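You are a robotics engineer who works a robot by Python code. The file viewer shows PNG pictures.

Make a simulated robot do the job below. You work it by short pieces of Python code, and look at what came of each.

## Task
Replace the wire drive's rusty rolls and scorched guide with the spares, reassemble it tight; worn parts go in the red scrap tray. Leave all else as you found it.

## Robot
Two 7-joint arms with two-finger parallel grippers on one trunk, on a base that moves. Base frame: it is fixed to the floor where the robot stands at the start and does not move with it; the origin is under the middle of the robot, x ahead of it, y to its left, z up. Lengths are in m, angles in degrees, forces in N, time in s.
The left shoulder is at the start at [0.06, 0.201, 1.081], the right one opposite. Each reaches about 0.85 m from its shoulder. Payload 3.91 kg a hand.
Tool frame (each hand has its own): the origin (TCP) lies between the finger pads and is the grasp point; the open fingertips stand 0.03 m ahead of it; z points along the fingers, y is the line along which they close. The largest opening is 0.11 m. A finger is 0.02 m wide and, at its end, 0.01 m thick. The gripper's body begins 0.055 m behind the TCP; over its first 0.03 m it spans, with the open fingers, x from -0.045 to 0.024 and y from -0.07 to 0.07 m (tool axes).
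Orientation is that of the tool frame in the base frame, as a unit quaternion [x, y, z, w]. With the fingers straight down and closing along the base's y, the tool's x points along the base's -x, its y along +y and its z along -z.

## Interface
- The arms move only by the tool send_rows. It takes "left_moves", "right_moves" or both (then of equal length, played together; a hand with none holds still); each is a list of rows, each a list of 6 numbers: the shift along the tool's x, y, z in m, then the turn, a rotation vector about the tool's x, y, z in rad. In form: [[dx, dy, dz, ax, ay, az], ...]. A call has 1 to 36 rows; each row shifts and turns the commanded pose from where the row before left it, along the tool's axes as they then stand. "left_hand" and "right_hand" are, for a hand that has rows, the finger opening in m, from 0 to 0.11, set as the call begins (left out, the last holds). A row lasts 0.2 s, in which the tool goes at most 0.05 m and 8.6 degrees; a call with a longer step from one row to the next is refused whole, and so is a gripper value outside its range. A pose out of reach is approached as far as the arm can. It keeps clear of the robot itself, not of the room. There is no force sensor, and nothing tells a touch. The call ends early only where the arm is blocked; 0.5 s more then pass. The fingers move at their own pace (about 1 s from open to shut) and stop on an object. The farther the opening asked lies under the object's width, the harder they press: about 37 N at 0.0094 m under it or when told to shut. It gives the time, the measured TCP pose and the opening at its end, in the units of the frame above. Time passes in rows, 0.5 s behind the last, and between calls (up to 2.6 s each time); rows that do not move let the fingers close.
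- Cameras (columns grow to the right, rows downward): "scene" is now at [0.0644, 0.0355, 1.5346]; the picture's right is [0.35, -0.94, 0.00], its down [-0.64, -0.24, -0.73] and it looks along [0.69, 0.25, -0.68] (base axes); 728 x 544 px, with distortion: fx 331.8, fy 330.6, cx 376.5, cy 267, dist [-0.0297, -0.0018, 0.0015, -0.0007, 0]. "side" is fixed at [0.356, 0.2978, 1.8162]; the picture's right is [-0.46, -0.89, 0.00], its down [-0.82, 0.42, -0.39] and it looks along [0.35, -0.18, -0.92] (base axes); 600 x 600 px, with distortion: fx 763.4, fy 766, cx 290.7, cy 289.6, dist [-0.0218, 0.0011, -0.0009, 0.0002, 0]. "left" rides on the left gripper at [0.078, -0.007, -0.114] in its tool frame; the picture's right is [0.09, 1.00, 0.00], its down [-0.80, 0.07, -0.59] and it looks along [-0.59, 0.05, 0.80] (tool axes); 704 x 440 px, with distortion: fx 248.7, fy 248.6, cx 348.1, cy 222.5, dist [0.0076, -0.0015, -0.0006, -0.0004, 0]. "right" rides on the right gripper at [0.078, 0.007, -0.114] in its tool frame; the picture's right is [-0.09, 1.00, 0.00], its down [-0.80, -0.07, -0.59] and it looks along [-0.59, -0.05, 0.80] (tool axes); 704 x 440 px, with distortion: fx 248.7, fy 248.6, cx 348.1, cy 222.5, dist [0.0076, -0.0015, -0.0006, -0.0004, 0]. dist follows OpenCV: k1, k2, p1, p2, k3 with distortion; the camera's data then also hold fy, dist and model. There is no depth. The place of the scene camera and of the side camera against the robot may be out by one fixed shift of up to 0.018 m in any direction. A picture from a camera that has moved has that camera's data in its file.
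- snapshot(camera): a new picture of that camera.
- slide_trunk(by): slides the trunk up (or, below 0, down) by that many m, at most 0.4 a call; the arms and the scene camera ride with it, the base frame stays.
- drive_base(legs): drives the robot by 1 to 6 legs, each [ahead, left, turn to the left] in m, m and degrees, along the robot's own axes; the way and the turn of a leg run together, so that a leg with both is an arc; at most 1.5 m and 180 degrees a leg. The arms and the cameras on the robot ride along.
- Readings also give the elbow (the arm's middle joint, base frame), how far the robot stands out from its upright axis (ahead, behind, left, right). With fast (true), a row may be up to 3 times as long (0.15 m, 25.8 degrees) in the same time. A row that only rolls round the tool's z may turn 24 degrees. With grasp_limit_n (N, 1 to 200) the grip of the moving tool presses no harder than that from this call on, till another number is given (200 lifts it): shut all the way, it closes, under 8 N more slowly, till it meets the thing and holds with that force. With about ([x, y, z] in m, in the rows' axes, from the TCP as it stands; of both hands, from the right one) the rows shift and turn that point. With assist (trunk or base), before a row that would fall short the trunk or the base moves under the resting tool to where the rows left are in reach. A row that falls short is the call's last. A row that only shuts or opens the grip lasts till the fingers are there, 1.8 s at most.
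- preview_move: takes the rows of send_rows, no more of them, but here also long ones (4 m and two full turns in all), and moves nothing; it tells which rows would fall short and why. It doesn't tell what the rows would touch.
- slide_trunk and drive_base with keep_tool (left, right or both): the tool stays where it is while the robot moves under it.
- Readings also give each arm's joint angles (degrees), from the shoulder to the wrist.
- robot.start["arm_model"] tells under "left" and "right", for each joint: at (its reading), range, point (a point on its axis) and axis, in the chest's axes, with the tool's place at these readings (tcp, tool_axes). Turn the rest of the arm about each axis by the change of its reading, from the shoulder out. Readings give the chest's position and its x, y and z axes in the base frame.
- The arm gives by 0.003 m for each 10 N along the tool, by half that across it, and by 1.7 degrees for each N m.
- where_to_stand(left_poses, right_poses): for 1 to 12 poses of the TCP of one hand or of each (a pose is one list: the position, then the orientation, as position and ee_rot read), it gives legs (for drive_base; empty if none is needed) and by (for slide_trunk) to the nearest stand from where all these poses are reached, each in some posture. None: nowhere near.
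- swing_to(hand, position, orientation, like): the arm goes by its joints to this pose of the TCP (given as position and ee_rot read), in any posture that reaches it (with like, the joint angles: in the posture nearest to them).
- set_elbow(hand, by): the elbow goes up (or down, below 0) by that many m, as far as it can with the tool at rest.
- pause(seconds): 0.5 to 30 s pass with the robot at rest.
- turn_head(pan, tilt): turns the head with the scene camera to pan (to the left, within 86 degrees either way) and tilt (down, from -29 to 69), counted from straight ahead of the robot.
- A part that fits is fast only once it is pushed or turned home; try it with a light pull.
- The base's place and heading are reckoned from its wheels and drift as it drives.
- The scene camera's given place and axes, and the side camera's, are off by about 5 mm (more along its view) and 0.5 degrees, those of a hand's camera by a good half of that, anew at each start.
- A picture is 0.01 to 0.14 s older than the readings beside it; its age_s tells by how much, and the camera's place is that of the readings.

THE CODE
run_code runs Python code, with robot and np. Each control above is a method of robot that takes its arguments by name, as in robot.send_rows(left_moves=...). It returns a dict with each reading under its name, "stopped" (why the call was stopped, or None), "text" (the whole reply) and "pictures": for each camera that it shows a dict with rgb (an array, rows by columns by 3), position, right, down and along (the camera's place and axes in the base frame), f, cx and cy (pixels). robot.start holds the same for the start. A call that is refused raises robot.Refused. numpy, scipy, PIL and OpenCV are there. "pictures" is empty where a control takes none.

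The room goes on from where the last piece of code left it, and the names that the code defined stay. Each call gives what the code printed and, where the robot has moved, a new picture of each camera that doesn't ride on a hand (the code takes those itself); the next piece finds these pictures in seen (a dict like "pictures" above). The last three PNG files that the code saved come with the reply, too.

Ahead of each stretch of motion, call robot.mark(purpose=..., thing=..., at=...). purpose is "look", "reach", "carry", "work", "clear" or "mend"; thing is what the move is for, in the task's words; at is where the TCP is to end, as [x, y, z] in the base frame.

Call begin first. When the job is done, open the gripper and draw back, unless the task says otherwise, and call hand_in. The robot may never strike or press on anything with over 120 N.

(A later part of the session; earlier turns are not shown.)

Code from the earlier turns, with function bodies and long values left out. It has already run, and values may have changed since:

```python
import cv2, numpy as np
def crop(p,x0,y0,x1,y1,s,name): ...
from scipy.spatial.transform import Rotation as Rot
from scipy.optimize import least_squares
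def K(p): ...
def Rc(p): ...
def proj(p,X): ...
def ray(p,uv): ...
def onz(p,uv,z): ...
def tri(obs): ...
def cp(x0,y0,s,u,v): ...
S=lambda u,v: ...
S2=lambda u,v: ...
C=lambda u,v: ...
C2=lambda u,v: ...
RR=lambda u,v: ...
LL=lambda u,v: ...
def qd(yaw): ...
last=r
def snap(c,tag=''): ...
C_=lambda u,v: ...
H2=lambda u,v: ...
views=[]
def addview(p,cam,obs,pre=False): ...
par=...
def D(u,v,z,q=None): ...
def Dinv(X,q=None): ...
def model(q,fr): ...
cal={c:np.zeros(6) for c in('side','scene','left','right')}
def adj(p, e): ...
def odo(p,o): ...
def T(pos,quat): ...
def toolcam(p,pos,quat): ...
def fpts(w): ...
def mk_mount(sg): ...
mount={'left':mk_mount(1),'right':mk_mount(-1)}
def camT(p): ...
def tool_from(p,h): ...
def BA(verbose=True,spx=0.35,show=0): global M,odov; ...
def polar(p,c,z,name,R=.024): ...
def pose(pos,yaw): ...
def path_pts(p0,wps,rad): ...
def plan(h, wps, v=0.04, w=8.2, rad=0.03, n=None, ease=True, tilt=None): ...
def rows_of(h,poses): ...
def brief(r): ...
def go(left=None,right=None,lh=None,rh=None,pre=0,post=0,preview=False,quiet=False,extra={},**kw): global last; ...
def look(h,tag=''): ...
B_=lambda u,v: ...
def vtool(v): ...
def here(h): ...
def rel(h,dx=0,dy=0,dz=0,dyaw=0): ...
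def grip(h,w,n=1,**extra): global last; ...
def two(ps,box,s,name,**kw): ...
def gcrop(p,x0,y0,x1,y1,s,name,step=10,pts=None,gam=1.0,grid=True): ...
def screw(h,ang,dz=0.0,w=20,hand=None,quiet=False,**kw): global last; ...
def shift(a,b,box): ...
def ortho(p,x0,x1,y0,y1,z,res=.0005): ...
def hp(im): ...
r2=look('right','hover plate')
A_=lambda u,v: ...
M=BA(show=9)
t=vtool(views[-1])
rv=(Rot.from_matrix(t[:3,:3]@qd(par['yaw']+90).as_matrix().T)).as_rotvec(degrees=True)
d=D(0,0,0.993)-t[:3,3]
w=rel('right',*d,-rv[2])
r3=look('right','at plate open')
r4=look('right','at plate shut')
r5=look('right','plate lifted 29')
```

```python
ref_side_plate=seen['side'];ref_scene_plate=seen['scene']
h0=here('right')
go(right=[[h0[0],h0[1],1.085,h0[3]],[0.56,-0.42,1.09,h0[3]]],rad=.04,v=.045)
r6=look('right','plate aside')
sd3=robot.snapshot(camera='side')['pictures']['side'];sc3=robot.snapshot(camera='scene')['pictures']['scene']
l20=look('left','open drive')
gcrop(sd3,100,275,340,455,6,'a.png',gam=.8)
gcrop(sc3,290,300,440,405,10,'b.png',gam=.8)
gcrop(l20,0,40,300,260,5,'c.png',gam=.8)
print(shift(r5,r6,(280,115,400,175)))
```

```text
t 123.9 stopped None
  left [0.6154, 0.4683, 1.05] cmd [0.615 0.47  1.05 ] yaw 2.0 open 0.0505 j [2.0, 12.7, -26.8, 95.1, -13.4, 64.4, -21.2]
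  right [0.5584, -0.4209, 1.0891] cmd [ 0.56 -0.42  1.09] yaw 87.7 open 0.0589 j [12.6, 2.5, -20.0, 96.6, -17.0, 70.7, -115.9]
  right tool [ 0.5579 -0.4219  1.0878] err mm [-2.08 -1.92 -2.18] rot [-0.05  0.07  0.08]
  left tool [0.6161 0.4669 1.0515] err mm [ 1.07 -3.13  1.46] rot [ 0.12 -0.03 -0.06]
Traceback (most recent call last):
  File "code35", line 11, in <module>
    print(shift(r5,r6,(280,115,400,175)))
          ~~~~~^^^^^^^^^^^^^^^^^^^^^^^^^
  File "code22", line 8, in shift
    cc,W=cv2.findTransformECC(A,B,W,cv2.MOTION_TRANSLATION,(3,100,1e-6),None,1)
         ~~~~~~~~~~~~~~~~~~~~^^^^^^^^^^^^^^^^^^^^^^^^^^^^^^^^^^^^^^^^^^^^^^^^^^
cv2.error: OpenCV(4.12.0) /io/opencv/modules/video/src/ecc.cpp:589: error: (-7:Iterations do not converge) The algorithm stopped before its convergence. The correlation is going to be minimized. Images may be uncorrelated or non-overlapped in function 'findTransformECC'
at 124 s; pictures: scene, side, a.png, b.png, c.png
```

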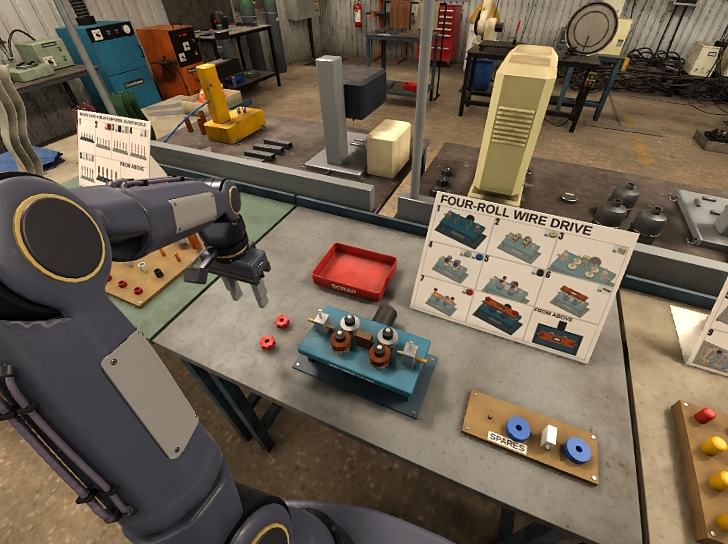

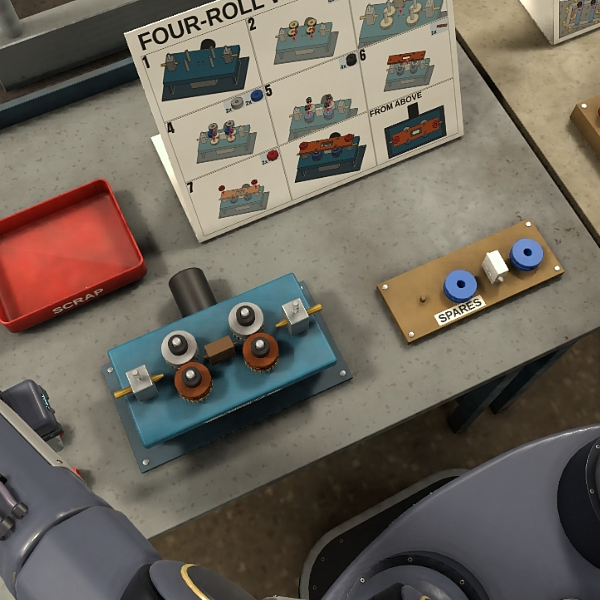

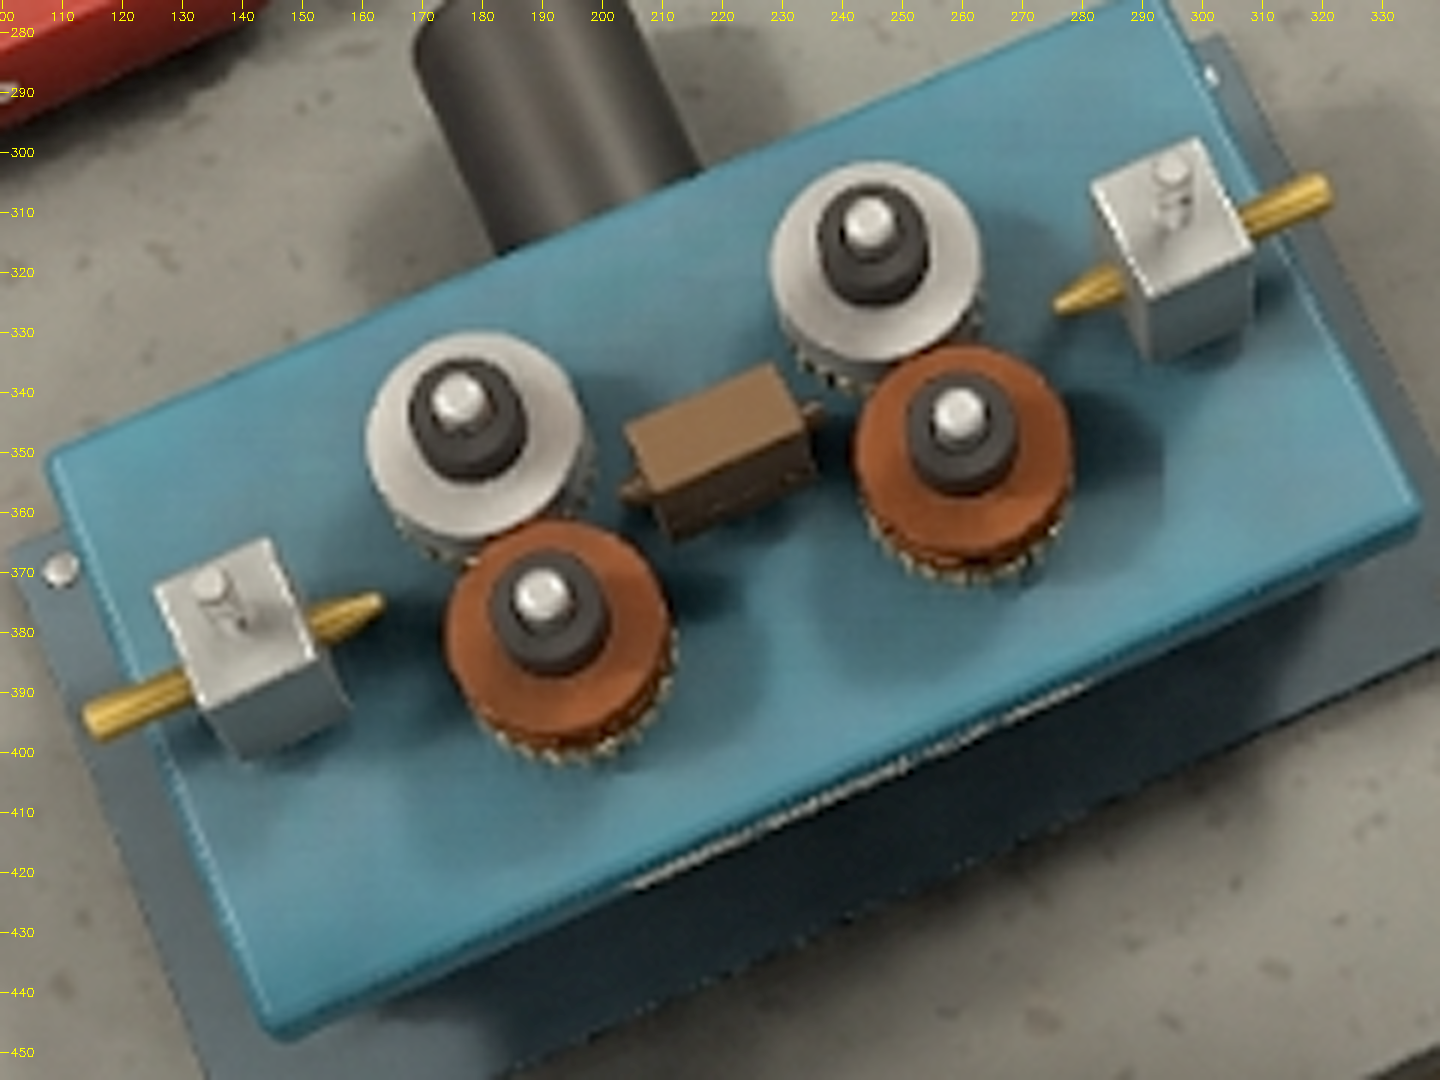

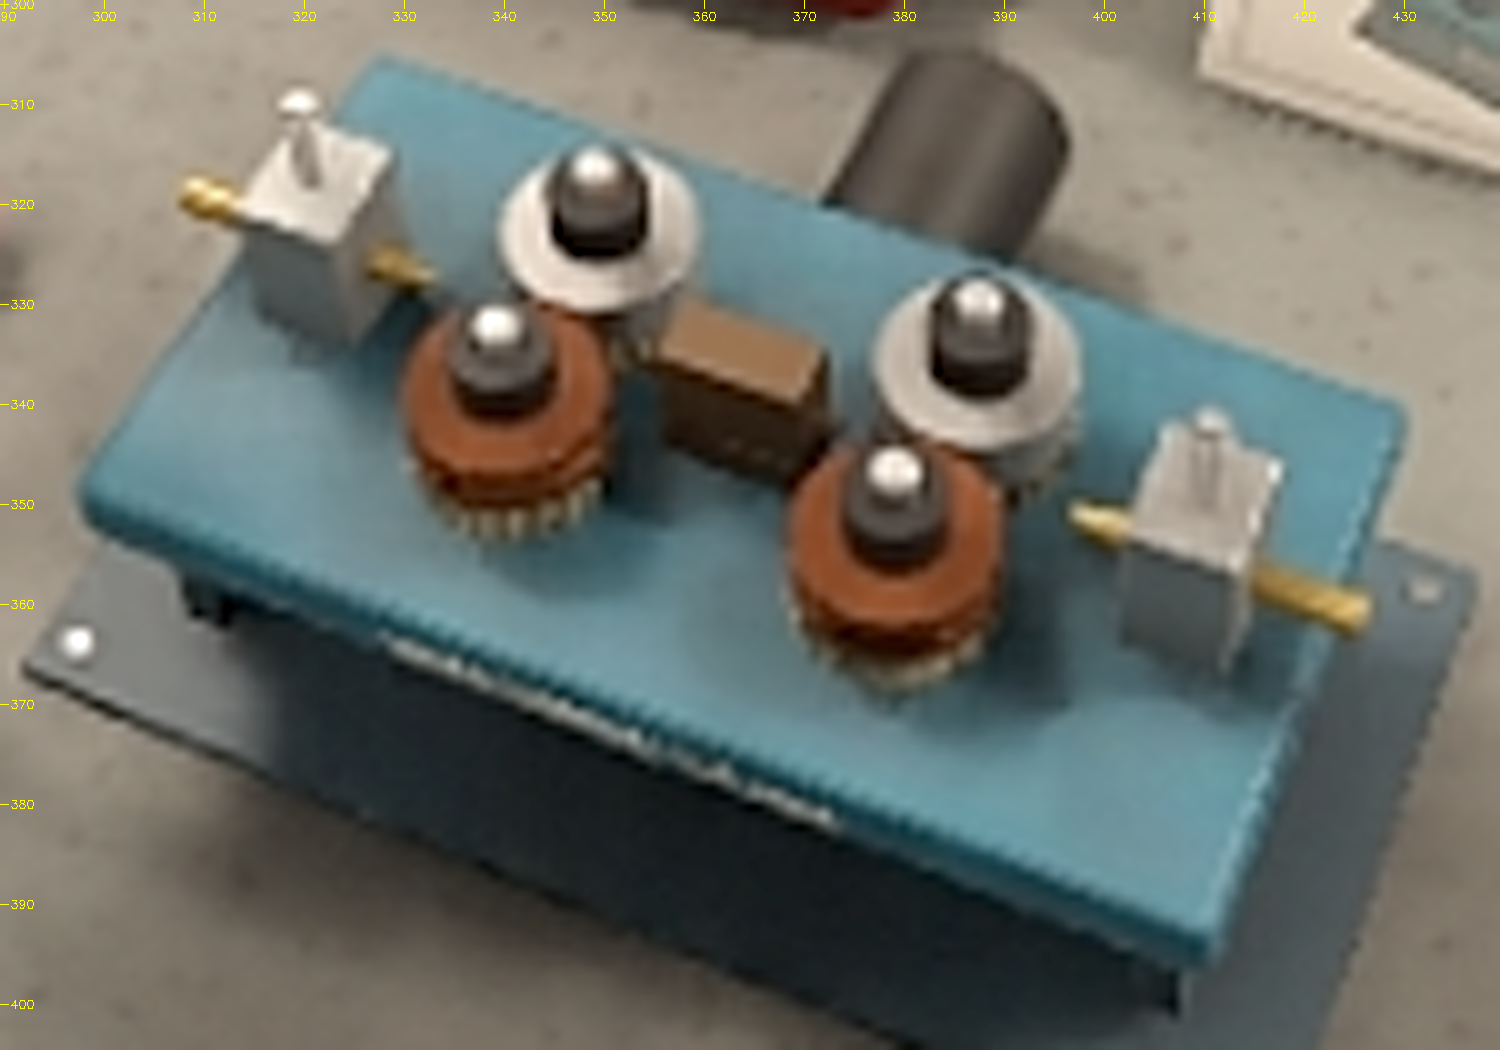

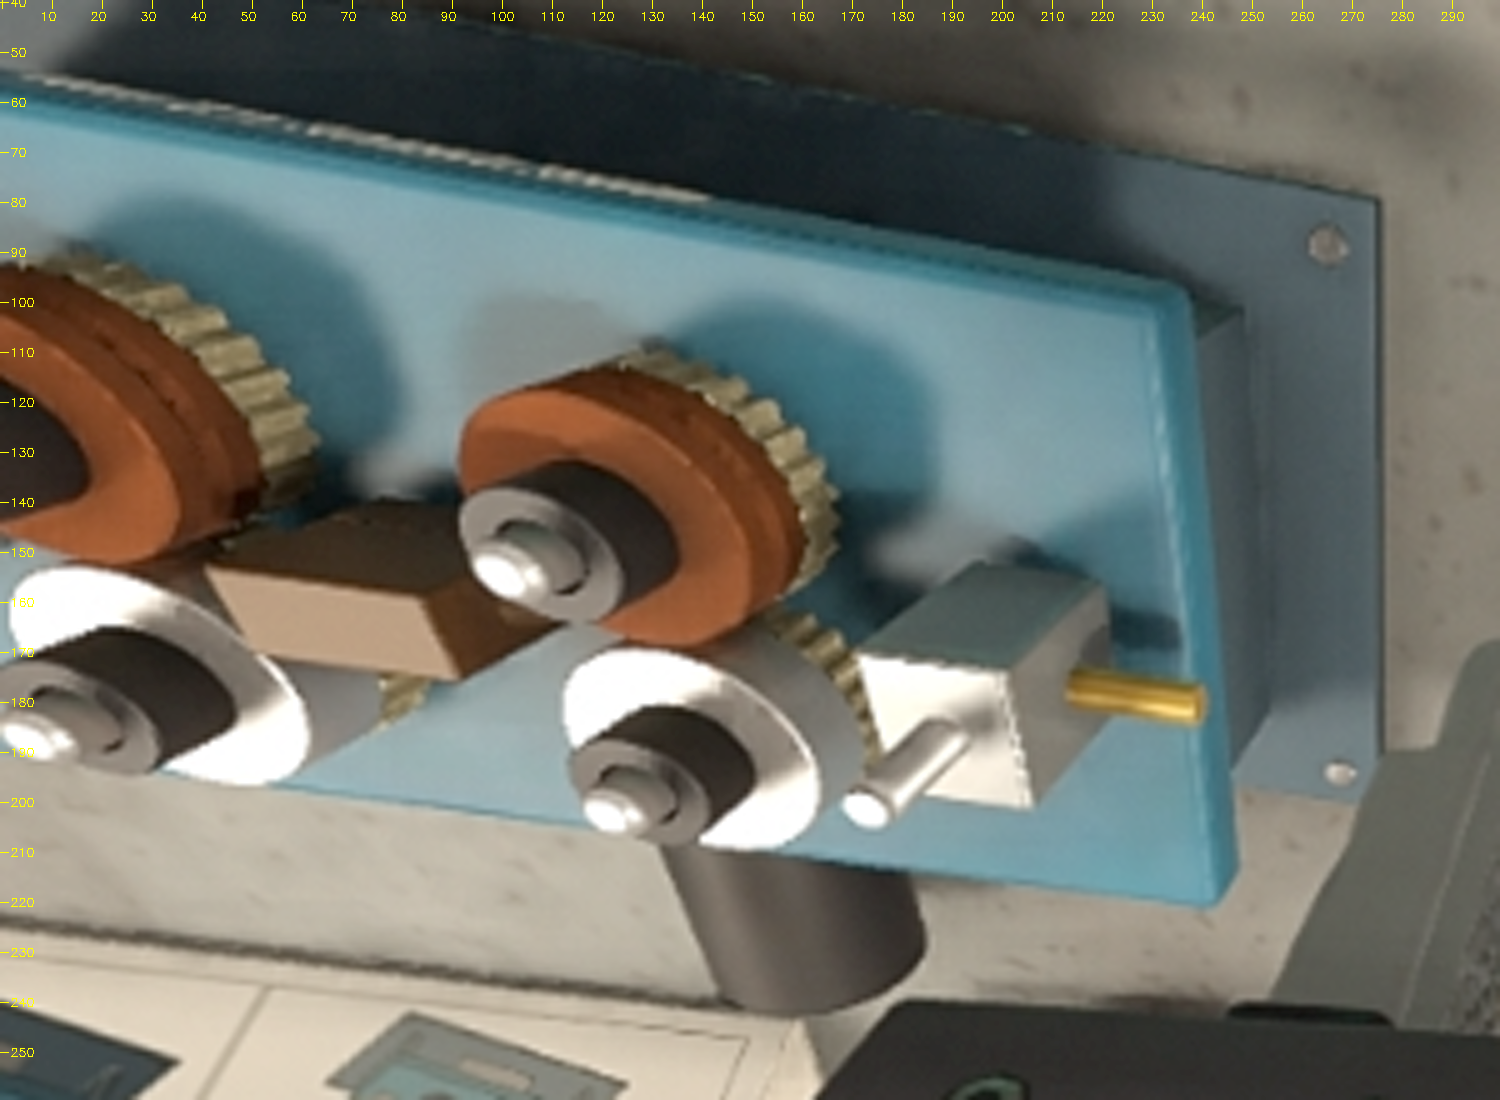

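```python
par.update(tz=.979,stz=.9975,gx=.007,gy=.015,gz=.957,ox=.012,oy=.012,oz=.975)
_model0=model
def model(q,fr):
    M=_model0(q,fr)
    for f,su in(('F',-1),('B',1)):
        for l,sv in(('L',1),('R',-1)):
            M['t'+f+l]=D(su*q['px'],sv*q['py'],q['tz'],q)
            M['g'+f+l]=D(su*q['gx'],sv*q['gy'],q['gz'],q)
            M['oL'+f+l]=D(su*q['ox'],q['ky']+sv*q['oy'],q['oz'],q)
            M['oR'+f+l]=D(su*q['ox'],-q['ky']+sv*q['oy'],q['oz'],q)
    M['studL']=D(0,q['ky'],q['stz'],q);M['studR']=D(0,-q['ky'],q['stz'],q)
    return M
A_=lambda u,v:cp(100,275,6,u,v); B_=lambda u,v:cp(290,300,10,u,v); C_=lambda u,v:cp(0,40,5,u,v)
views[0]['obs'].update(tFL=A_(544,596),tFR=A_(959,409),tBL=A_(459,396),tBR=A_(869,219),studL=A_(211,585),studR=A_(1173,173),gBL=A_(623,427),gBR=A_(771,364),gFR=A_(801,428),gFL=A_(654,492),
  oLBL=A_(152,586),oLBR=A_(268,537),oLFR=A_(317,653),oLFL=A_(203,706),oRBL=A_(1090,183),oRBR=A_(1200,137),oRFR=A_(1255,250),oRFL=A_(1145,296))
addview(sc3,'scene',dict(tFL=B_(494,322),tFR=B_(894,467),tBL=B_(596,165),tBR=B_(981,297),studL=B_(297,101),studR=B_(1211,424),gBL=B_(686,299),gBR=B_(826,350),gFR=B_(798,402),gFL=B_(657,350),boltFL=B_(77,642),boltBR=B_(1425,587)))
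addview(l20,'left',dict(tFL=C_(498,573),tBL=C_(607,817),tBR=C_(22,745),studL=C_(866,808),gFL=C_(425,594),gBL=C_(457,680),gFR=C_(207,566),oLFL=C_(1002,670),oLFR=C_(858,654),oLBL=C_(1033,807),boltFL=C_(1328,245),boltBL=C_(1341,773)))
M=BA(show=10)
def circ(c,r,z,n=36): a=np.linspace(0,2*np.pi,n,endpoint=False);return np.stack([c[0]+r*np.cos(a),c[1]+r*np.sin(a),np.full(n,z)],1)
c=M['tFL']
X=np.vstack([circ(c,.0105,.974),circ(c,.0105,.9585),circ(c,.0205,.9585),circ(c,.0205,.9425),circ(c,.022,.933)])
gcrop(l20,80,95,180,175,12,'a.png',pts=proj(views[-1]['pc'],X),gam=.8)
gcrop(sc3,322,322,358,360,25,'b.png',pts=proj(views[-2]['pc'],X),gam=.8)
two([r5|{'pc':0},r6],(250,100,450,270),4,'c.png')
```

```text
10 right rms 0.16 e [-0.16 -0.05 -0.22] [ 0.   -0.02 -0.  ] {}
11 scene rms 0.18 e [0.02 0.01 0.01] [-0.01  0.01 -0.01] {}
12 left rms 0.40 e [-0.12 -0.51  0.14] [0.09 0.04 0.11] {}
{'cx': 0.6528, 'cy': 0.2373, 'yaw': -2.5541, 'bx': 0.0649, 'by': 0.1351, 'bz': 0.8645, 'px': 0.0215, 'py': 0.0429, 'pz': 0.9811, 'ky': 0.0979, 'kz': 1.001, 'lx': 0.0297, 'ly': 0.1141, 'wx': 0.0127, 'wy': 0.0258, 'sx': 0.6178, 'sy': -0.1117, 'syaw': -2.4429, 'sbx': 0.037, 'sby': 0.1122, 'sbz': 0.8702, 'tz': 0.9804, 'stz': 0.997, 'gx': 0.0073, 'gy': 0.0155, 'gz': 0.9657, 'ox': 0.0129, 'oy': 0.0115, 'oz': 0.9727}
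{'rollA': array([ 0.6123, -0.0877,  0.8848]), 'rollB': array([ 0.6101, -0.192 ,  0.8858])}
{'side': (array([ 4.9, -3.9,  8.4]), array([-0.07, -0.14,  0.21])), 'scene': (array([ 4.9,  1.2, 15.6]), array([-0.42, -0.34,  0.02])), 'left': (array([-2.6,  0.5,  3.9]), array([0.1 , 0.28, 0.03])), 'right': (array([ 0.1, -3.6,  0.8]), array([-0.12, -0.03, -0.21]))} [ 0.0026 -0.001   0.0009]
left [[0.5, 0.3], [0.4, 0.3], [0.3, -0.1], [-0.1, 0.0]]
right [[0.4, 0.8], [0.3, -0.4], [-0.1, 0.1], [-0.4, -0.0]]
at 124 s; pictures: a.png, b.png, c.png
```

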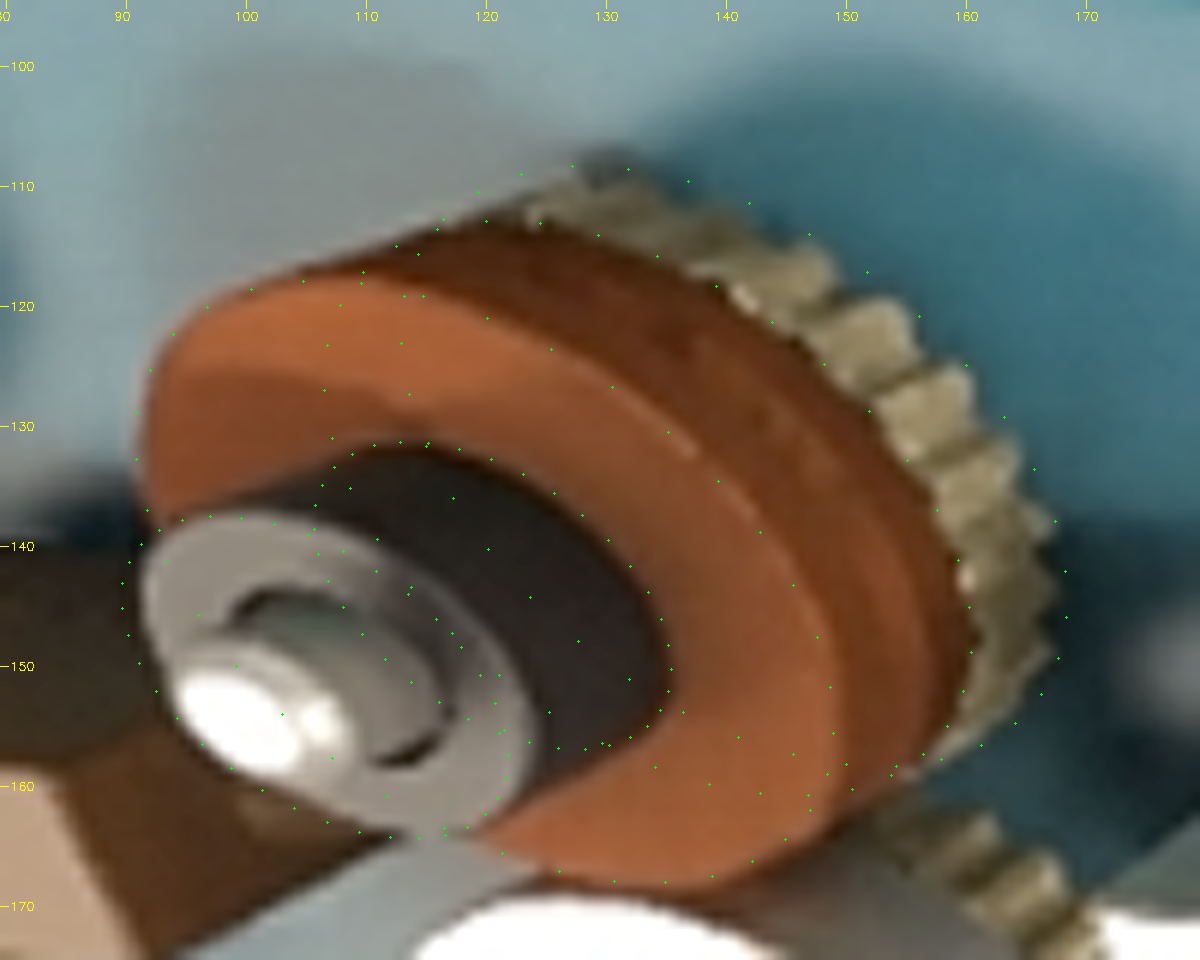

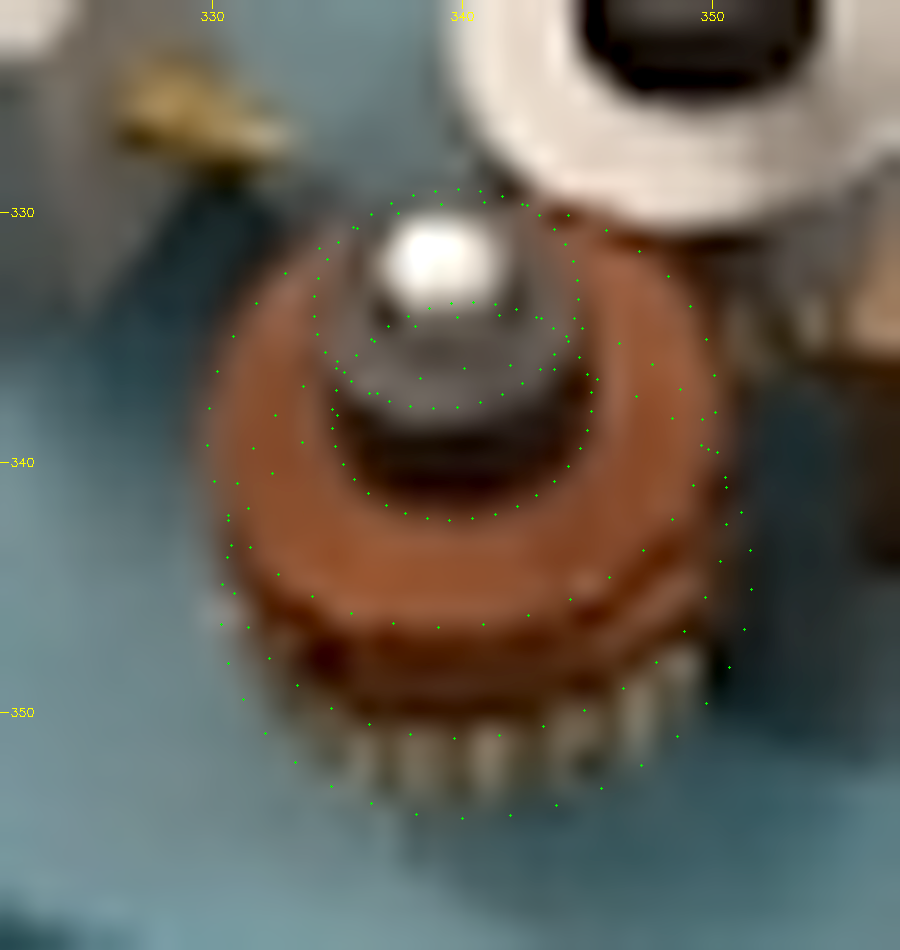

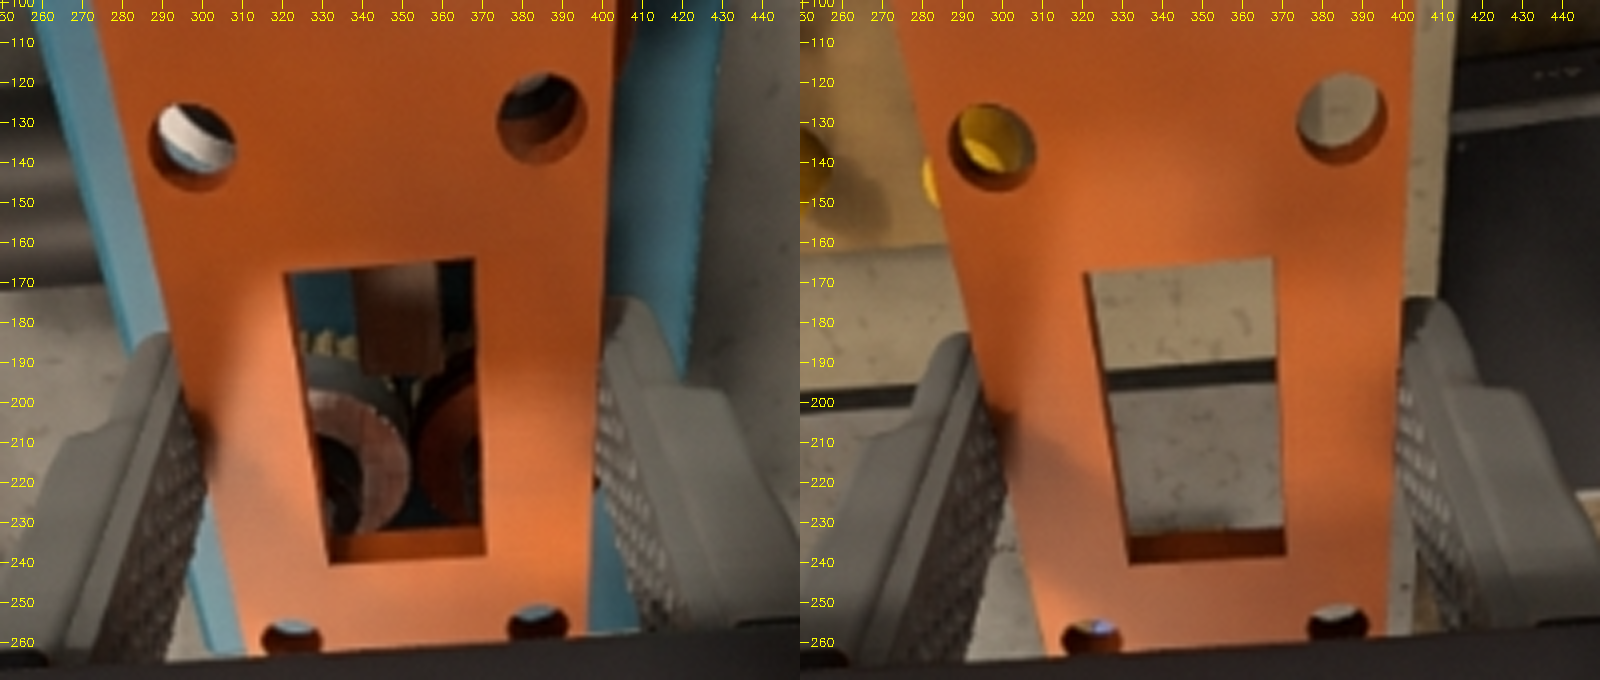

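```python
Y0=par['yaw']
off=np.array([-.0003,.0018])
c=M['tFL'][:2]+off
robot.mark(purpose="reach",thing="spacer on the left rusty roll",at=[c[0],c[1],0.9905])
go(left=[[c[0],c[1],1.05,Y0],[c[0],c[1],1.018,Y0]],lh=0.037,rad=.02)
l21=look('left','hover spacer L')
gcrop(l21,200,90,500,270,5,'a.png',pts=proj(l21['pc'],list(M.values())),gam=.8)
```

```text
t 125.8 stopped None
  left [0.6333, 0.2795, 1.0184] cmd [0.633  0.2829 1.018 ] yaw -2.6 open 0.0366 j [-16.2, 16.7, -16.9, 108.5, -18.4, 56.6, 7.6]
  right [0.5584, -0.4213, 1.0891] cmd [ 0.56 -0.42  1.09] yaw 87.7 open 0.0589 j [12.6, 2.5, -20.0, 96.6, -16.9, 70.8, -115.9]
  left tool [0.6323 0.28   1.0194] err mm [-0.68 -2.96  1.37] rot [ 0.07 -0.12 -0.07]
at 126 s; pictures: scene, side, a.png
```

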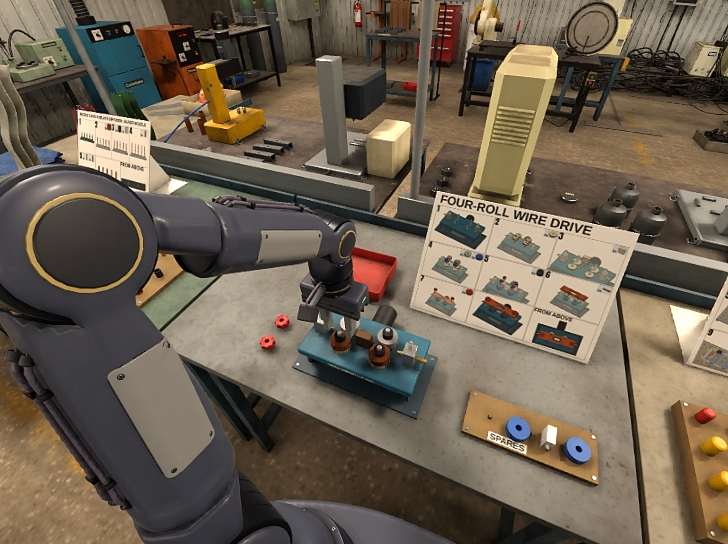

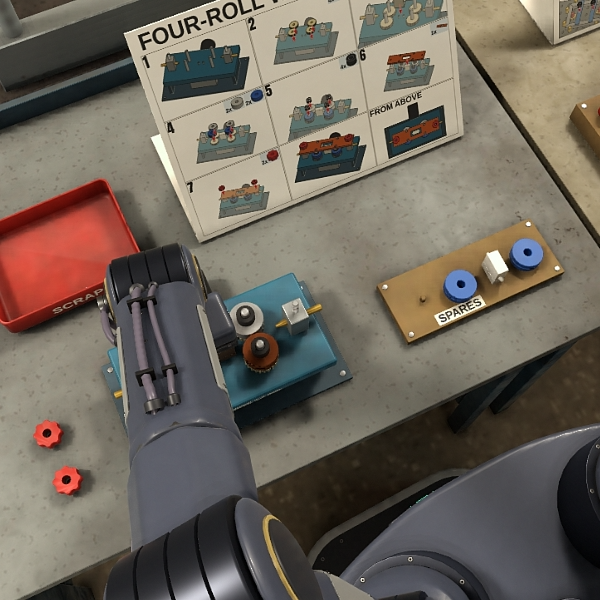

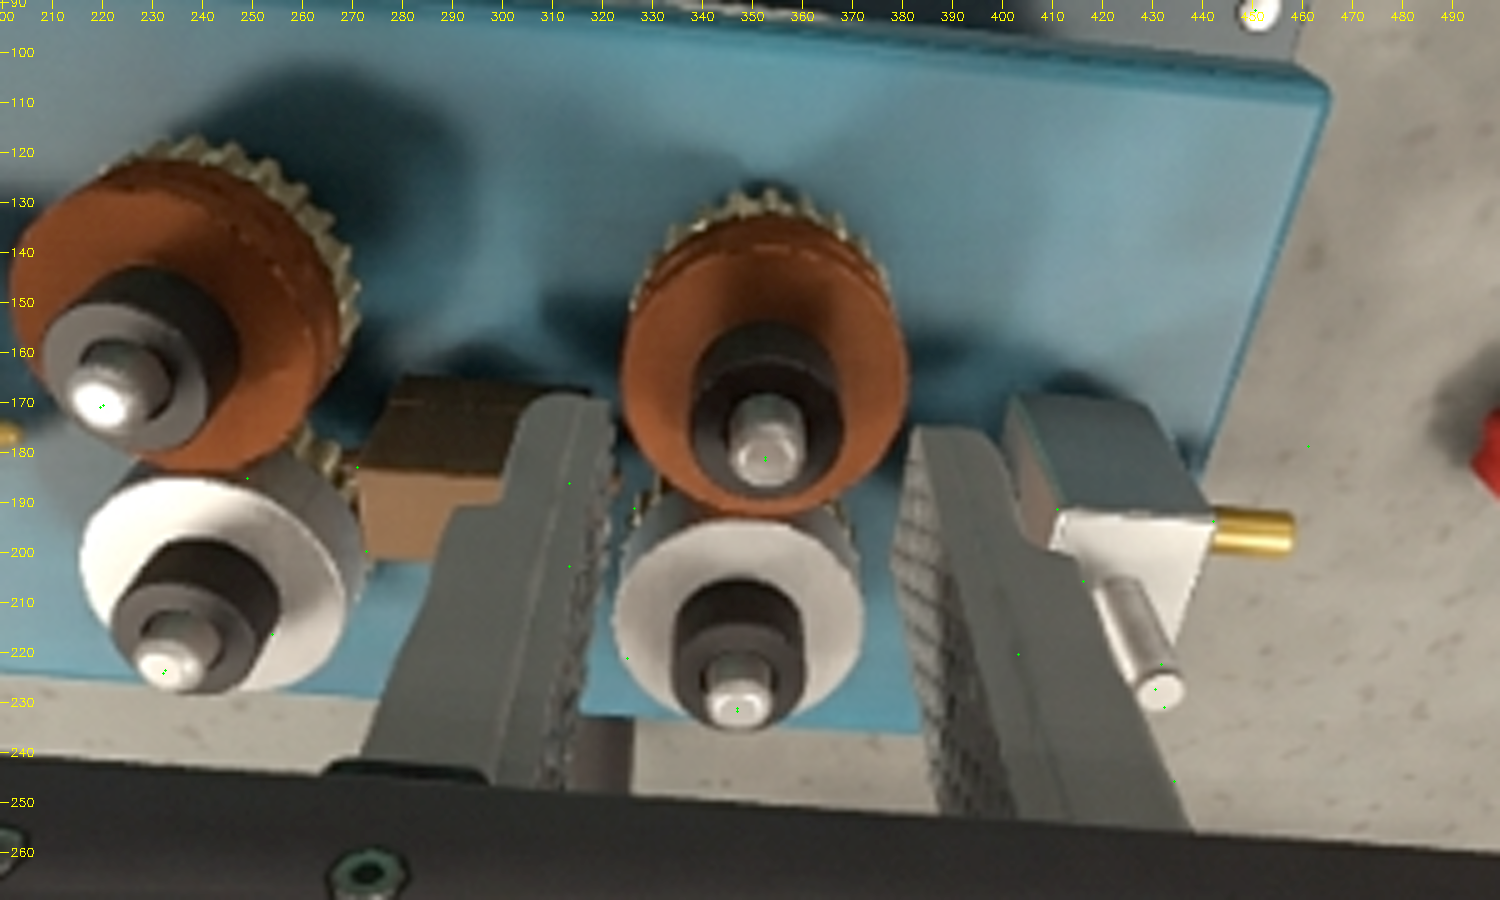

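```python
def pnp(p,obs,spx=.35,verbose=True):
    ks=list(obs);U=np.array([obs[k] for k in ks],float);X=np.array([M[k] if isinstance(k,str) else k for k in ks]);h=p['cam']
    base=adj(p,cal[h])
    f=lambda e:np.r_[((proj(adj(base,e),X)-U)/spx).ravel(),e/np.array([.0008]*3+[.002]*3)]
    s=least_squares(f,np.zeros(6),loss='soft_l1',f_scale=2,x_scale='jac');p['pc']=adj(base,s.x)
    t=camT(p['pc'])@np.linalg.inv(camT(adj(mount[h],cal[h])));p['tool']=t
    if verbose: print('pnp rms %.2f'%np.sqrt(np.mean((proj(p['pc'],X)-U)**2)),'tool',t[:3,3],'-cmd mm',((t[:3,3]-p['cmd'][:3,3])*1000).round(2),'rot',(Rot.from_matrix(t[:3,:3]@p['cmd'][:3,:3].T)).as_rotvec(degrees=True).round(2))
    return t
def intool(t,X): return (np.linalg.inv(t)@np.r_[X,1])[:3]
A_=lambda u,v:cp(200,90,5,u,v)
o=dict(tFL=A_(768,458),tFR=A_(101,407),tBL=A_(739,708),tBR=A_(164,672),studL=A_(1161,691),oLFL=A_(1215,521),oLFR=A_(1060,516),gFR=A_(358,470),gBR=A_(368,558))
t=pnp(l21,o);addview(l21,'left',o)
print(intool(t,M['tFL']))
d=M['tFL']-t[:3,3]
w=rel('left',d[0],d[1]);w[2]=0.990;print(w)
go(left=[w],v=.015,quiet=True)
l22=look('left','spacer L open')
grip('left',0.0)
l23=look('left','spacer L shut');spL_grasp=here('left').copy()
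two([l22,l23],(290,130,420,260),6,'a.png',X=list(M.values()),gam=.7)
```

```text
pnp rms 0.39 tool [0.6324 0.2797 1.0187] -cmd mm [-0.56 -3.25  0.66] rot [ 0.12 -0.09 -0.11]
[-0.0007  0.0014  0.0383]
[ 0.6338  0.2844  0.99   -2.5541]
  left tool [0.6343 0.281  0.9908] err mm [ 0.51 -3.44  0.84] rot [ 0.01 -0.25 -0.06]
t 127.8 stopped None
  left [0.6342, 0.2817, 0.992] cmd [0.6338 0.2844 0.99  ] yaw -2.6 open 0.0205 j [-14.5, 19.7, -17.2, 110.2, -18.4, 51.5, 7.1]
  right [0.5584, -0.4214, 1.089] cmd [ 0.56 -0.42  1.09] yaw 87.7 open 0.0589 j [12.6, 2.6, -20.0, 96.6, -16.9, 70.7, -115.9]
  left tool [0.6352 0.2811 0.9916] err mm [ 1.41 -3.27  1.57] rot [ 0.1  -0.05 -0.08]
at 128 s; pictures: scene, side, a.png
```

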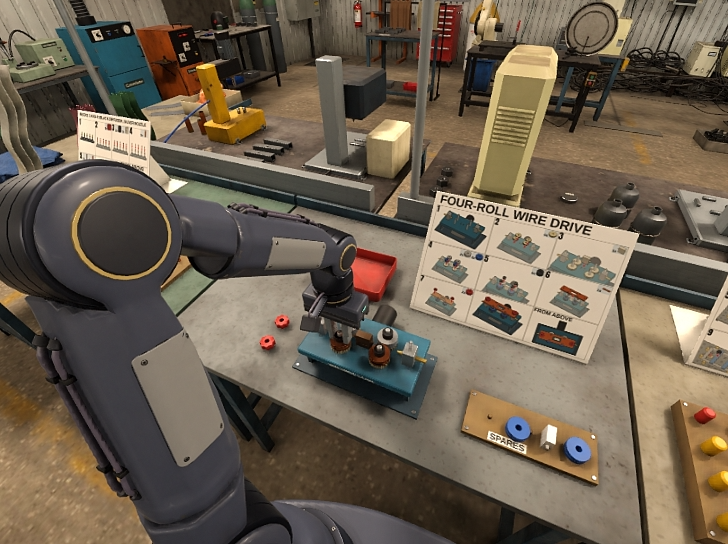

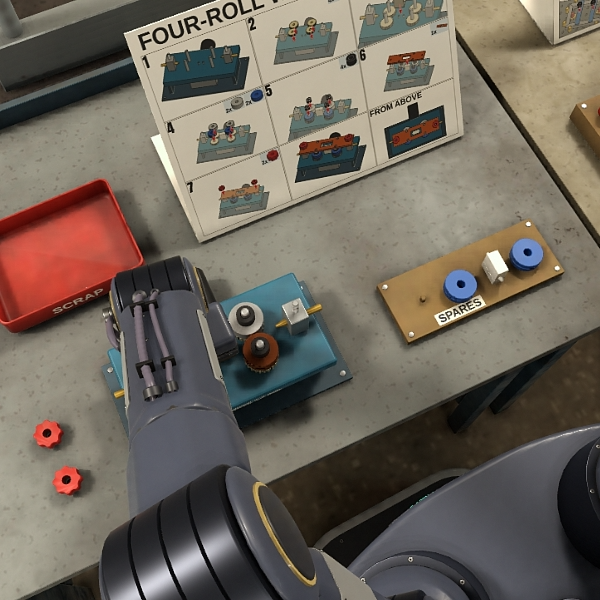

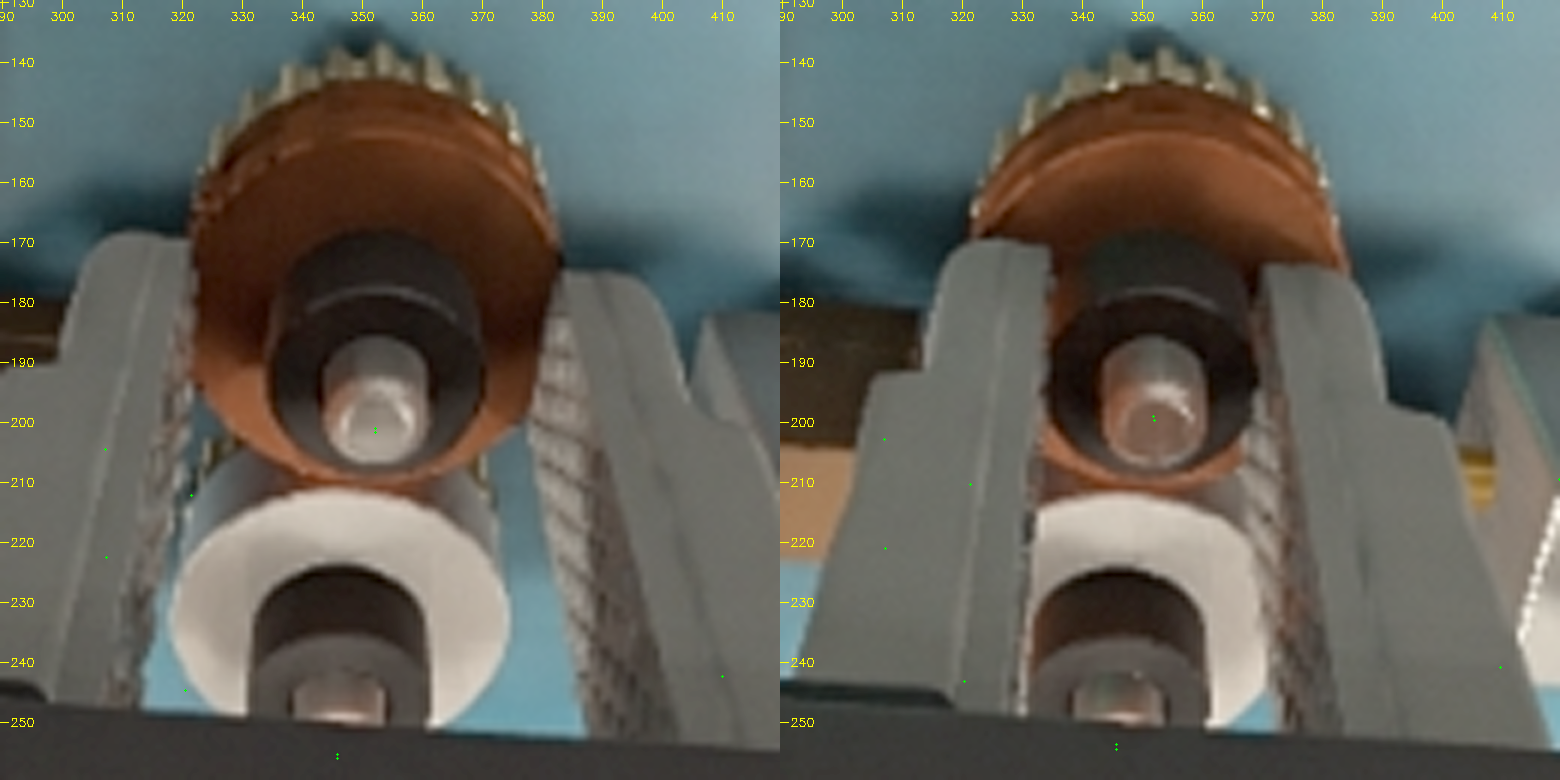

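```python
robot.mark(purpose="carry",thing="left spacer, off its pin and onto the table",at=[0.555,0.46,0.890])
go(left=[rel('left',dz=0.027)],v=.008,quiet=True)
l24=look('left','spacer L lifted 27')
two([l23,l24],(290,130,420,260),6,'a.png',X=list(M.values()),gam=.7)
h0=here('left')
if last['left_opening']>0.018 and abs(l24['tool'][2,3]-h0[2])<0.004:
    go(left=[[h0[0],h0[1],1.05,Y0],[0.555,0.46,1.04,Y0],[0.555,0.46,0.903,Y0]],rad=.03,quiet=True)
    go(left=[[0.555,0.46,0.8905,Y0]],v=.007)
    l25=look('left','spacer L down');parkSL=here('left').copy()
    two([l24,l25],(290,130,420,260),6,'b.png',gam=.7)
```

```text
left tool [0.6342 0.2812 1.0171] err mm [ 0.36 -3.23  0.14] rot [ 0.06 -0.18 -0.06]
t 133.3 stopped None
  left [0.5548, 0.4588, 0.8904] cmd [0.555  0.46   0.8905] yaw -2.6 open 0.0205 j [11.8, 23.8, -29.5, 115.1, -7.8, 31.4, -34.5]
  right [0.5585, -0.4209, 1.0892] cmd [ 0.56 -0.42  1.09] yaw 87.7 open 0.0589 j [12.6, 2.5, -20.0, 96.6, -16.9, 70.8, -115.9]
  left tool [0.5558 0.4585 0.8911] err mm [ 0.82 -1.54  0.57] rot [ 0.06 -0.19 -0.14]
at 133 s; pictures: scene, side, a.png, b.png
```

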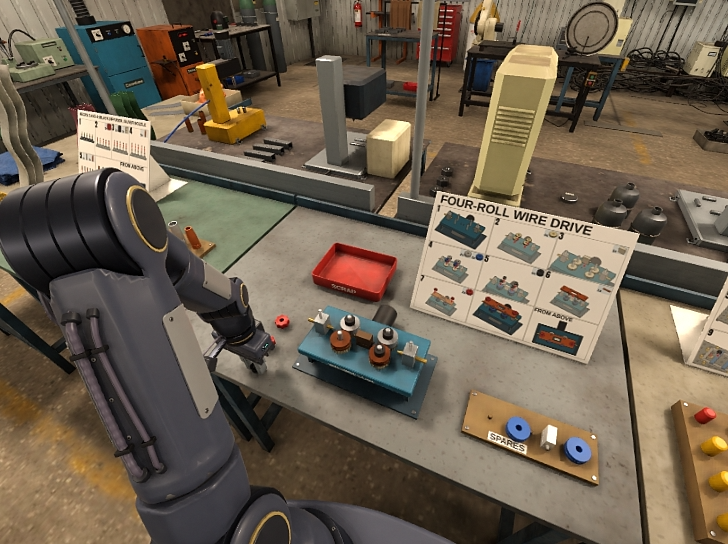

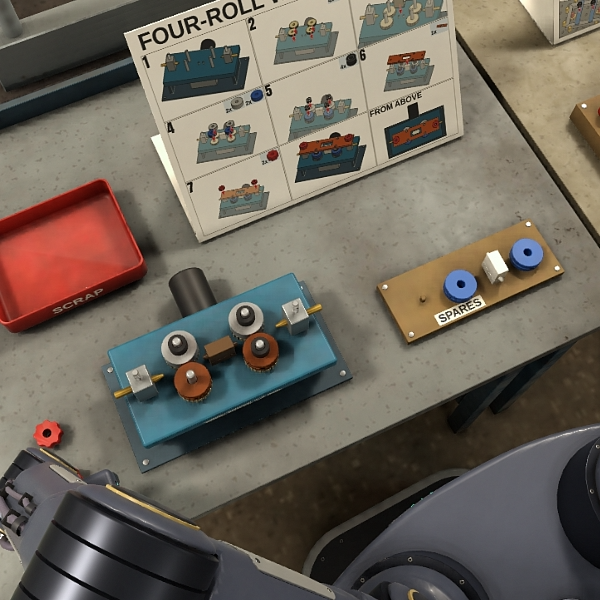

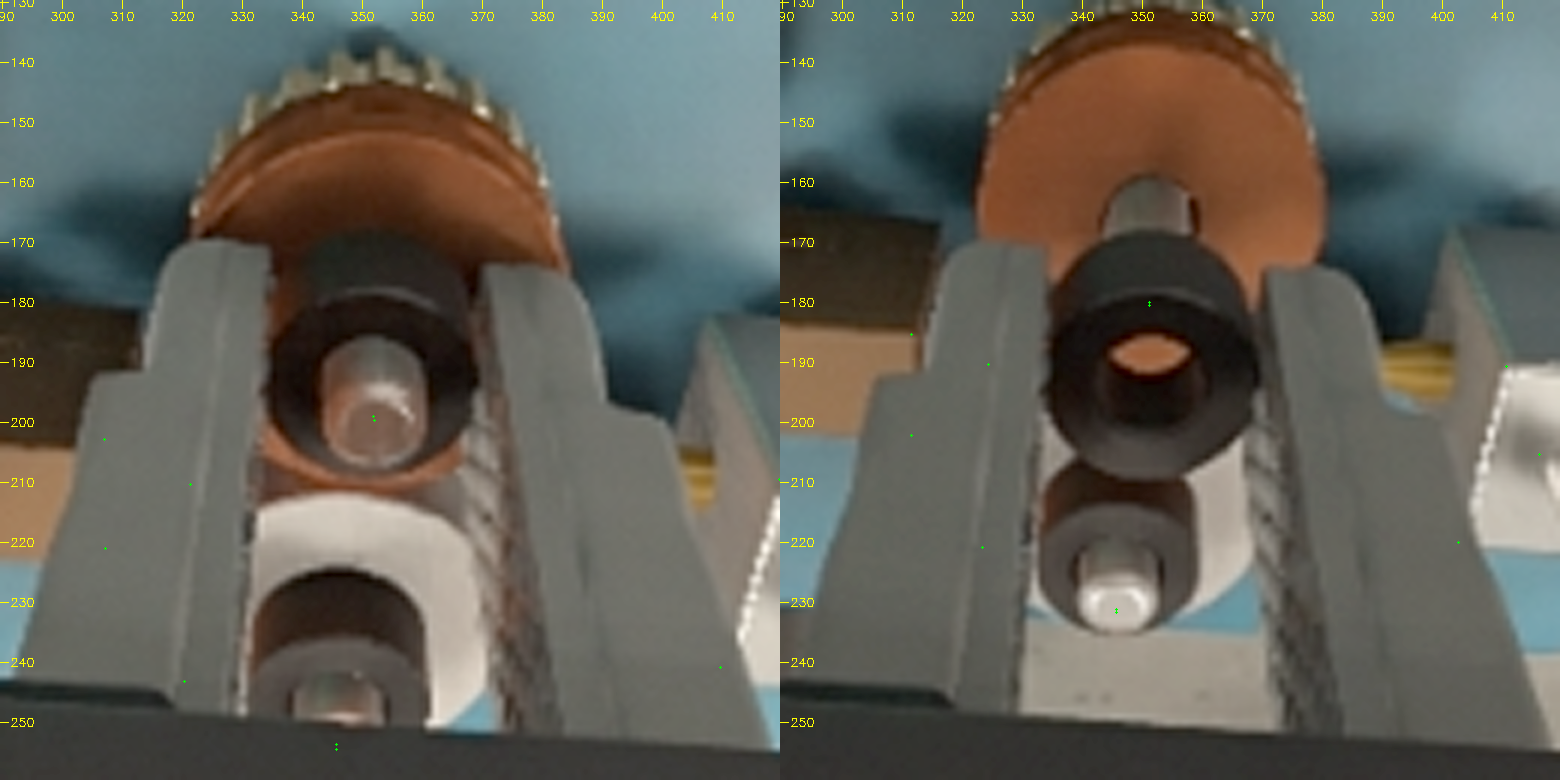

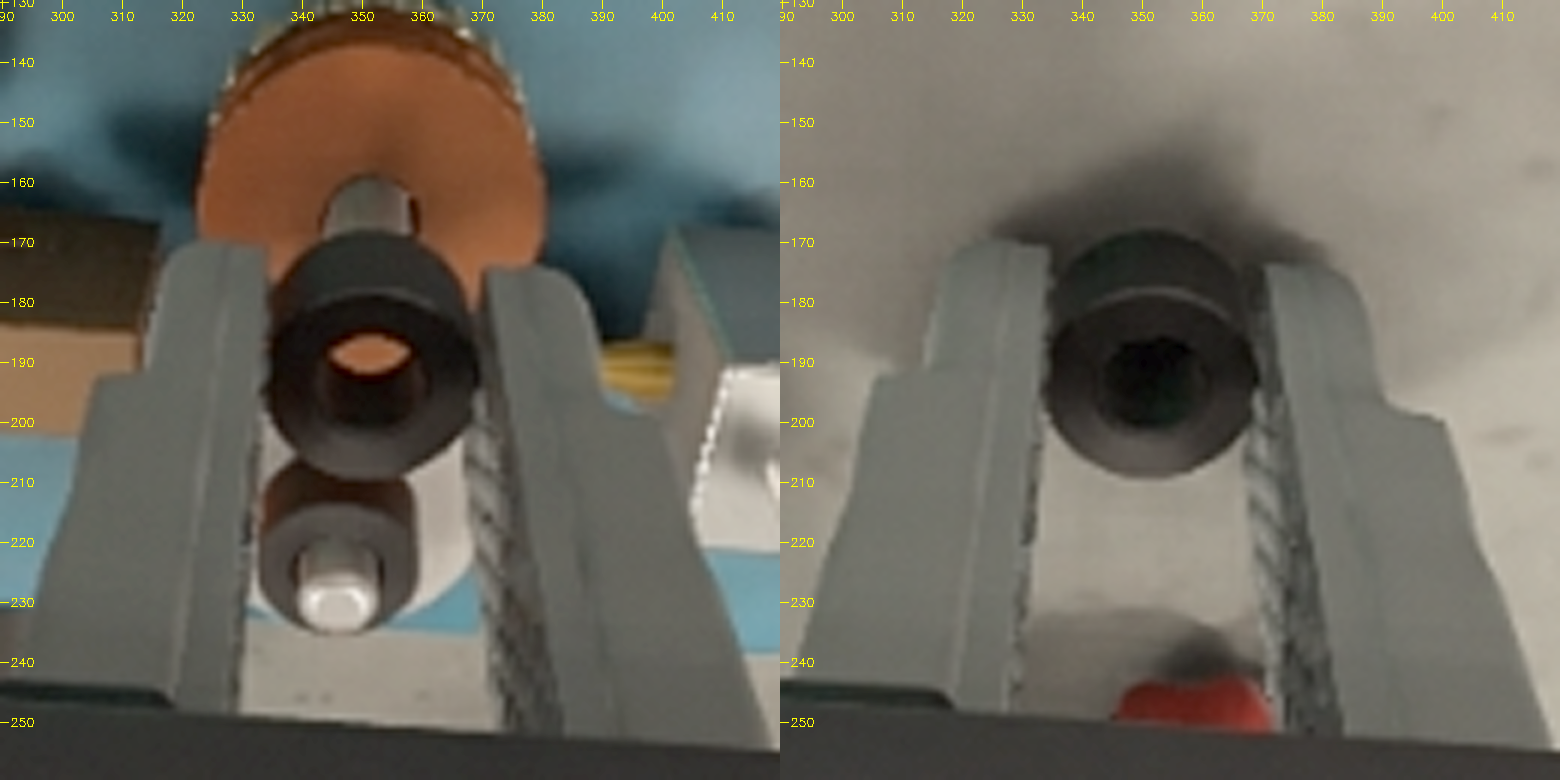

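```python
robot.mark(purpose="clear",thing="left spacer, set down on the table",at=[0.555,0.46,0.95])
grip('left',0.037)
c=M['tFR'][:2]+[0.0002,0.0036]
robot.mark(purpose="reach",thing="spacer on the right rusty roll",at=[c[0],c[1],0.990])
go(left=[[0.555,0.46,1.045,Y0],[c[0],c[1],1.05,Y0],[c[0],c[1],1.018,Y0]],rad=[.06,.02],quiet=True)
l26=look('left','hover spacer R')
gcrop(l26,210,90,510,270,5,'a.png',pts=proj(l26['pc'],list(M.values())),gam=.8)
```

```text
t 134.1 stopped None
  left [0.5547, 0.4596, 0.8902] cmd [0.555  0.46   0.8905] yaw -2.6 open 0.0369 j [11.8, 23.9, -29.5, 114.9, -7.8, 31.5, -34.4]
  right [0.5585, -0.4209, 1.0892] cmd [ 0.56 -0.42  1.09] yaw 87.7 open 0.0589 j [12.6, 2.5, -20.0, 96.6, -16.9, 70.8, -115.9]
  left tool [0.6299 0.1971 1.0183] err mm [ 0.3  -1.9   0.34] rot [ 0.15 -0.1  -0.11]
at 137 s; pictures: scene, side, a.png
```

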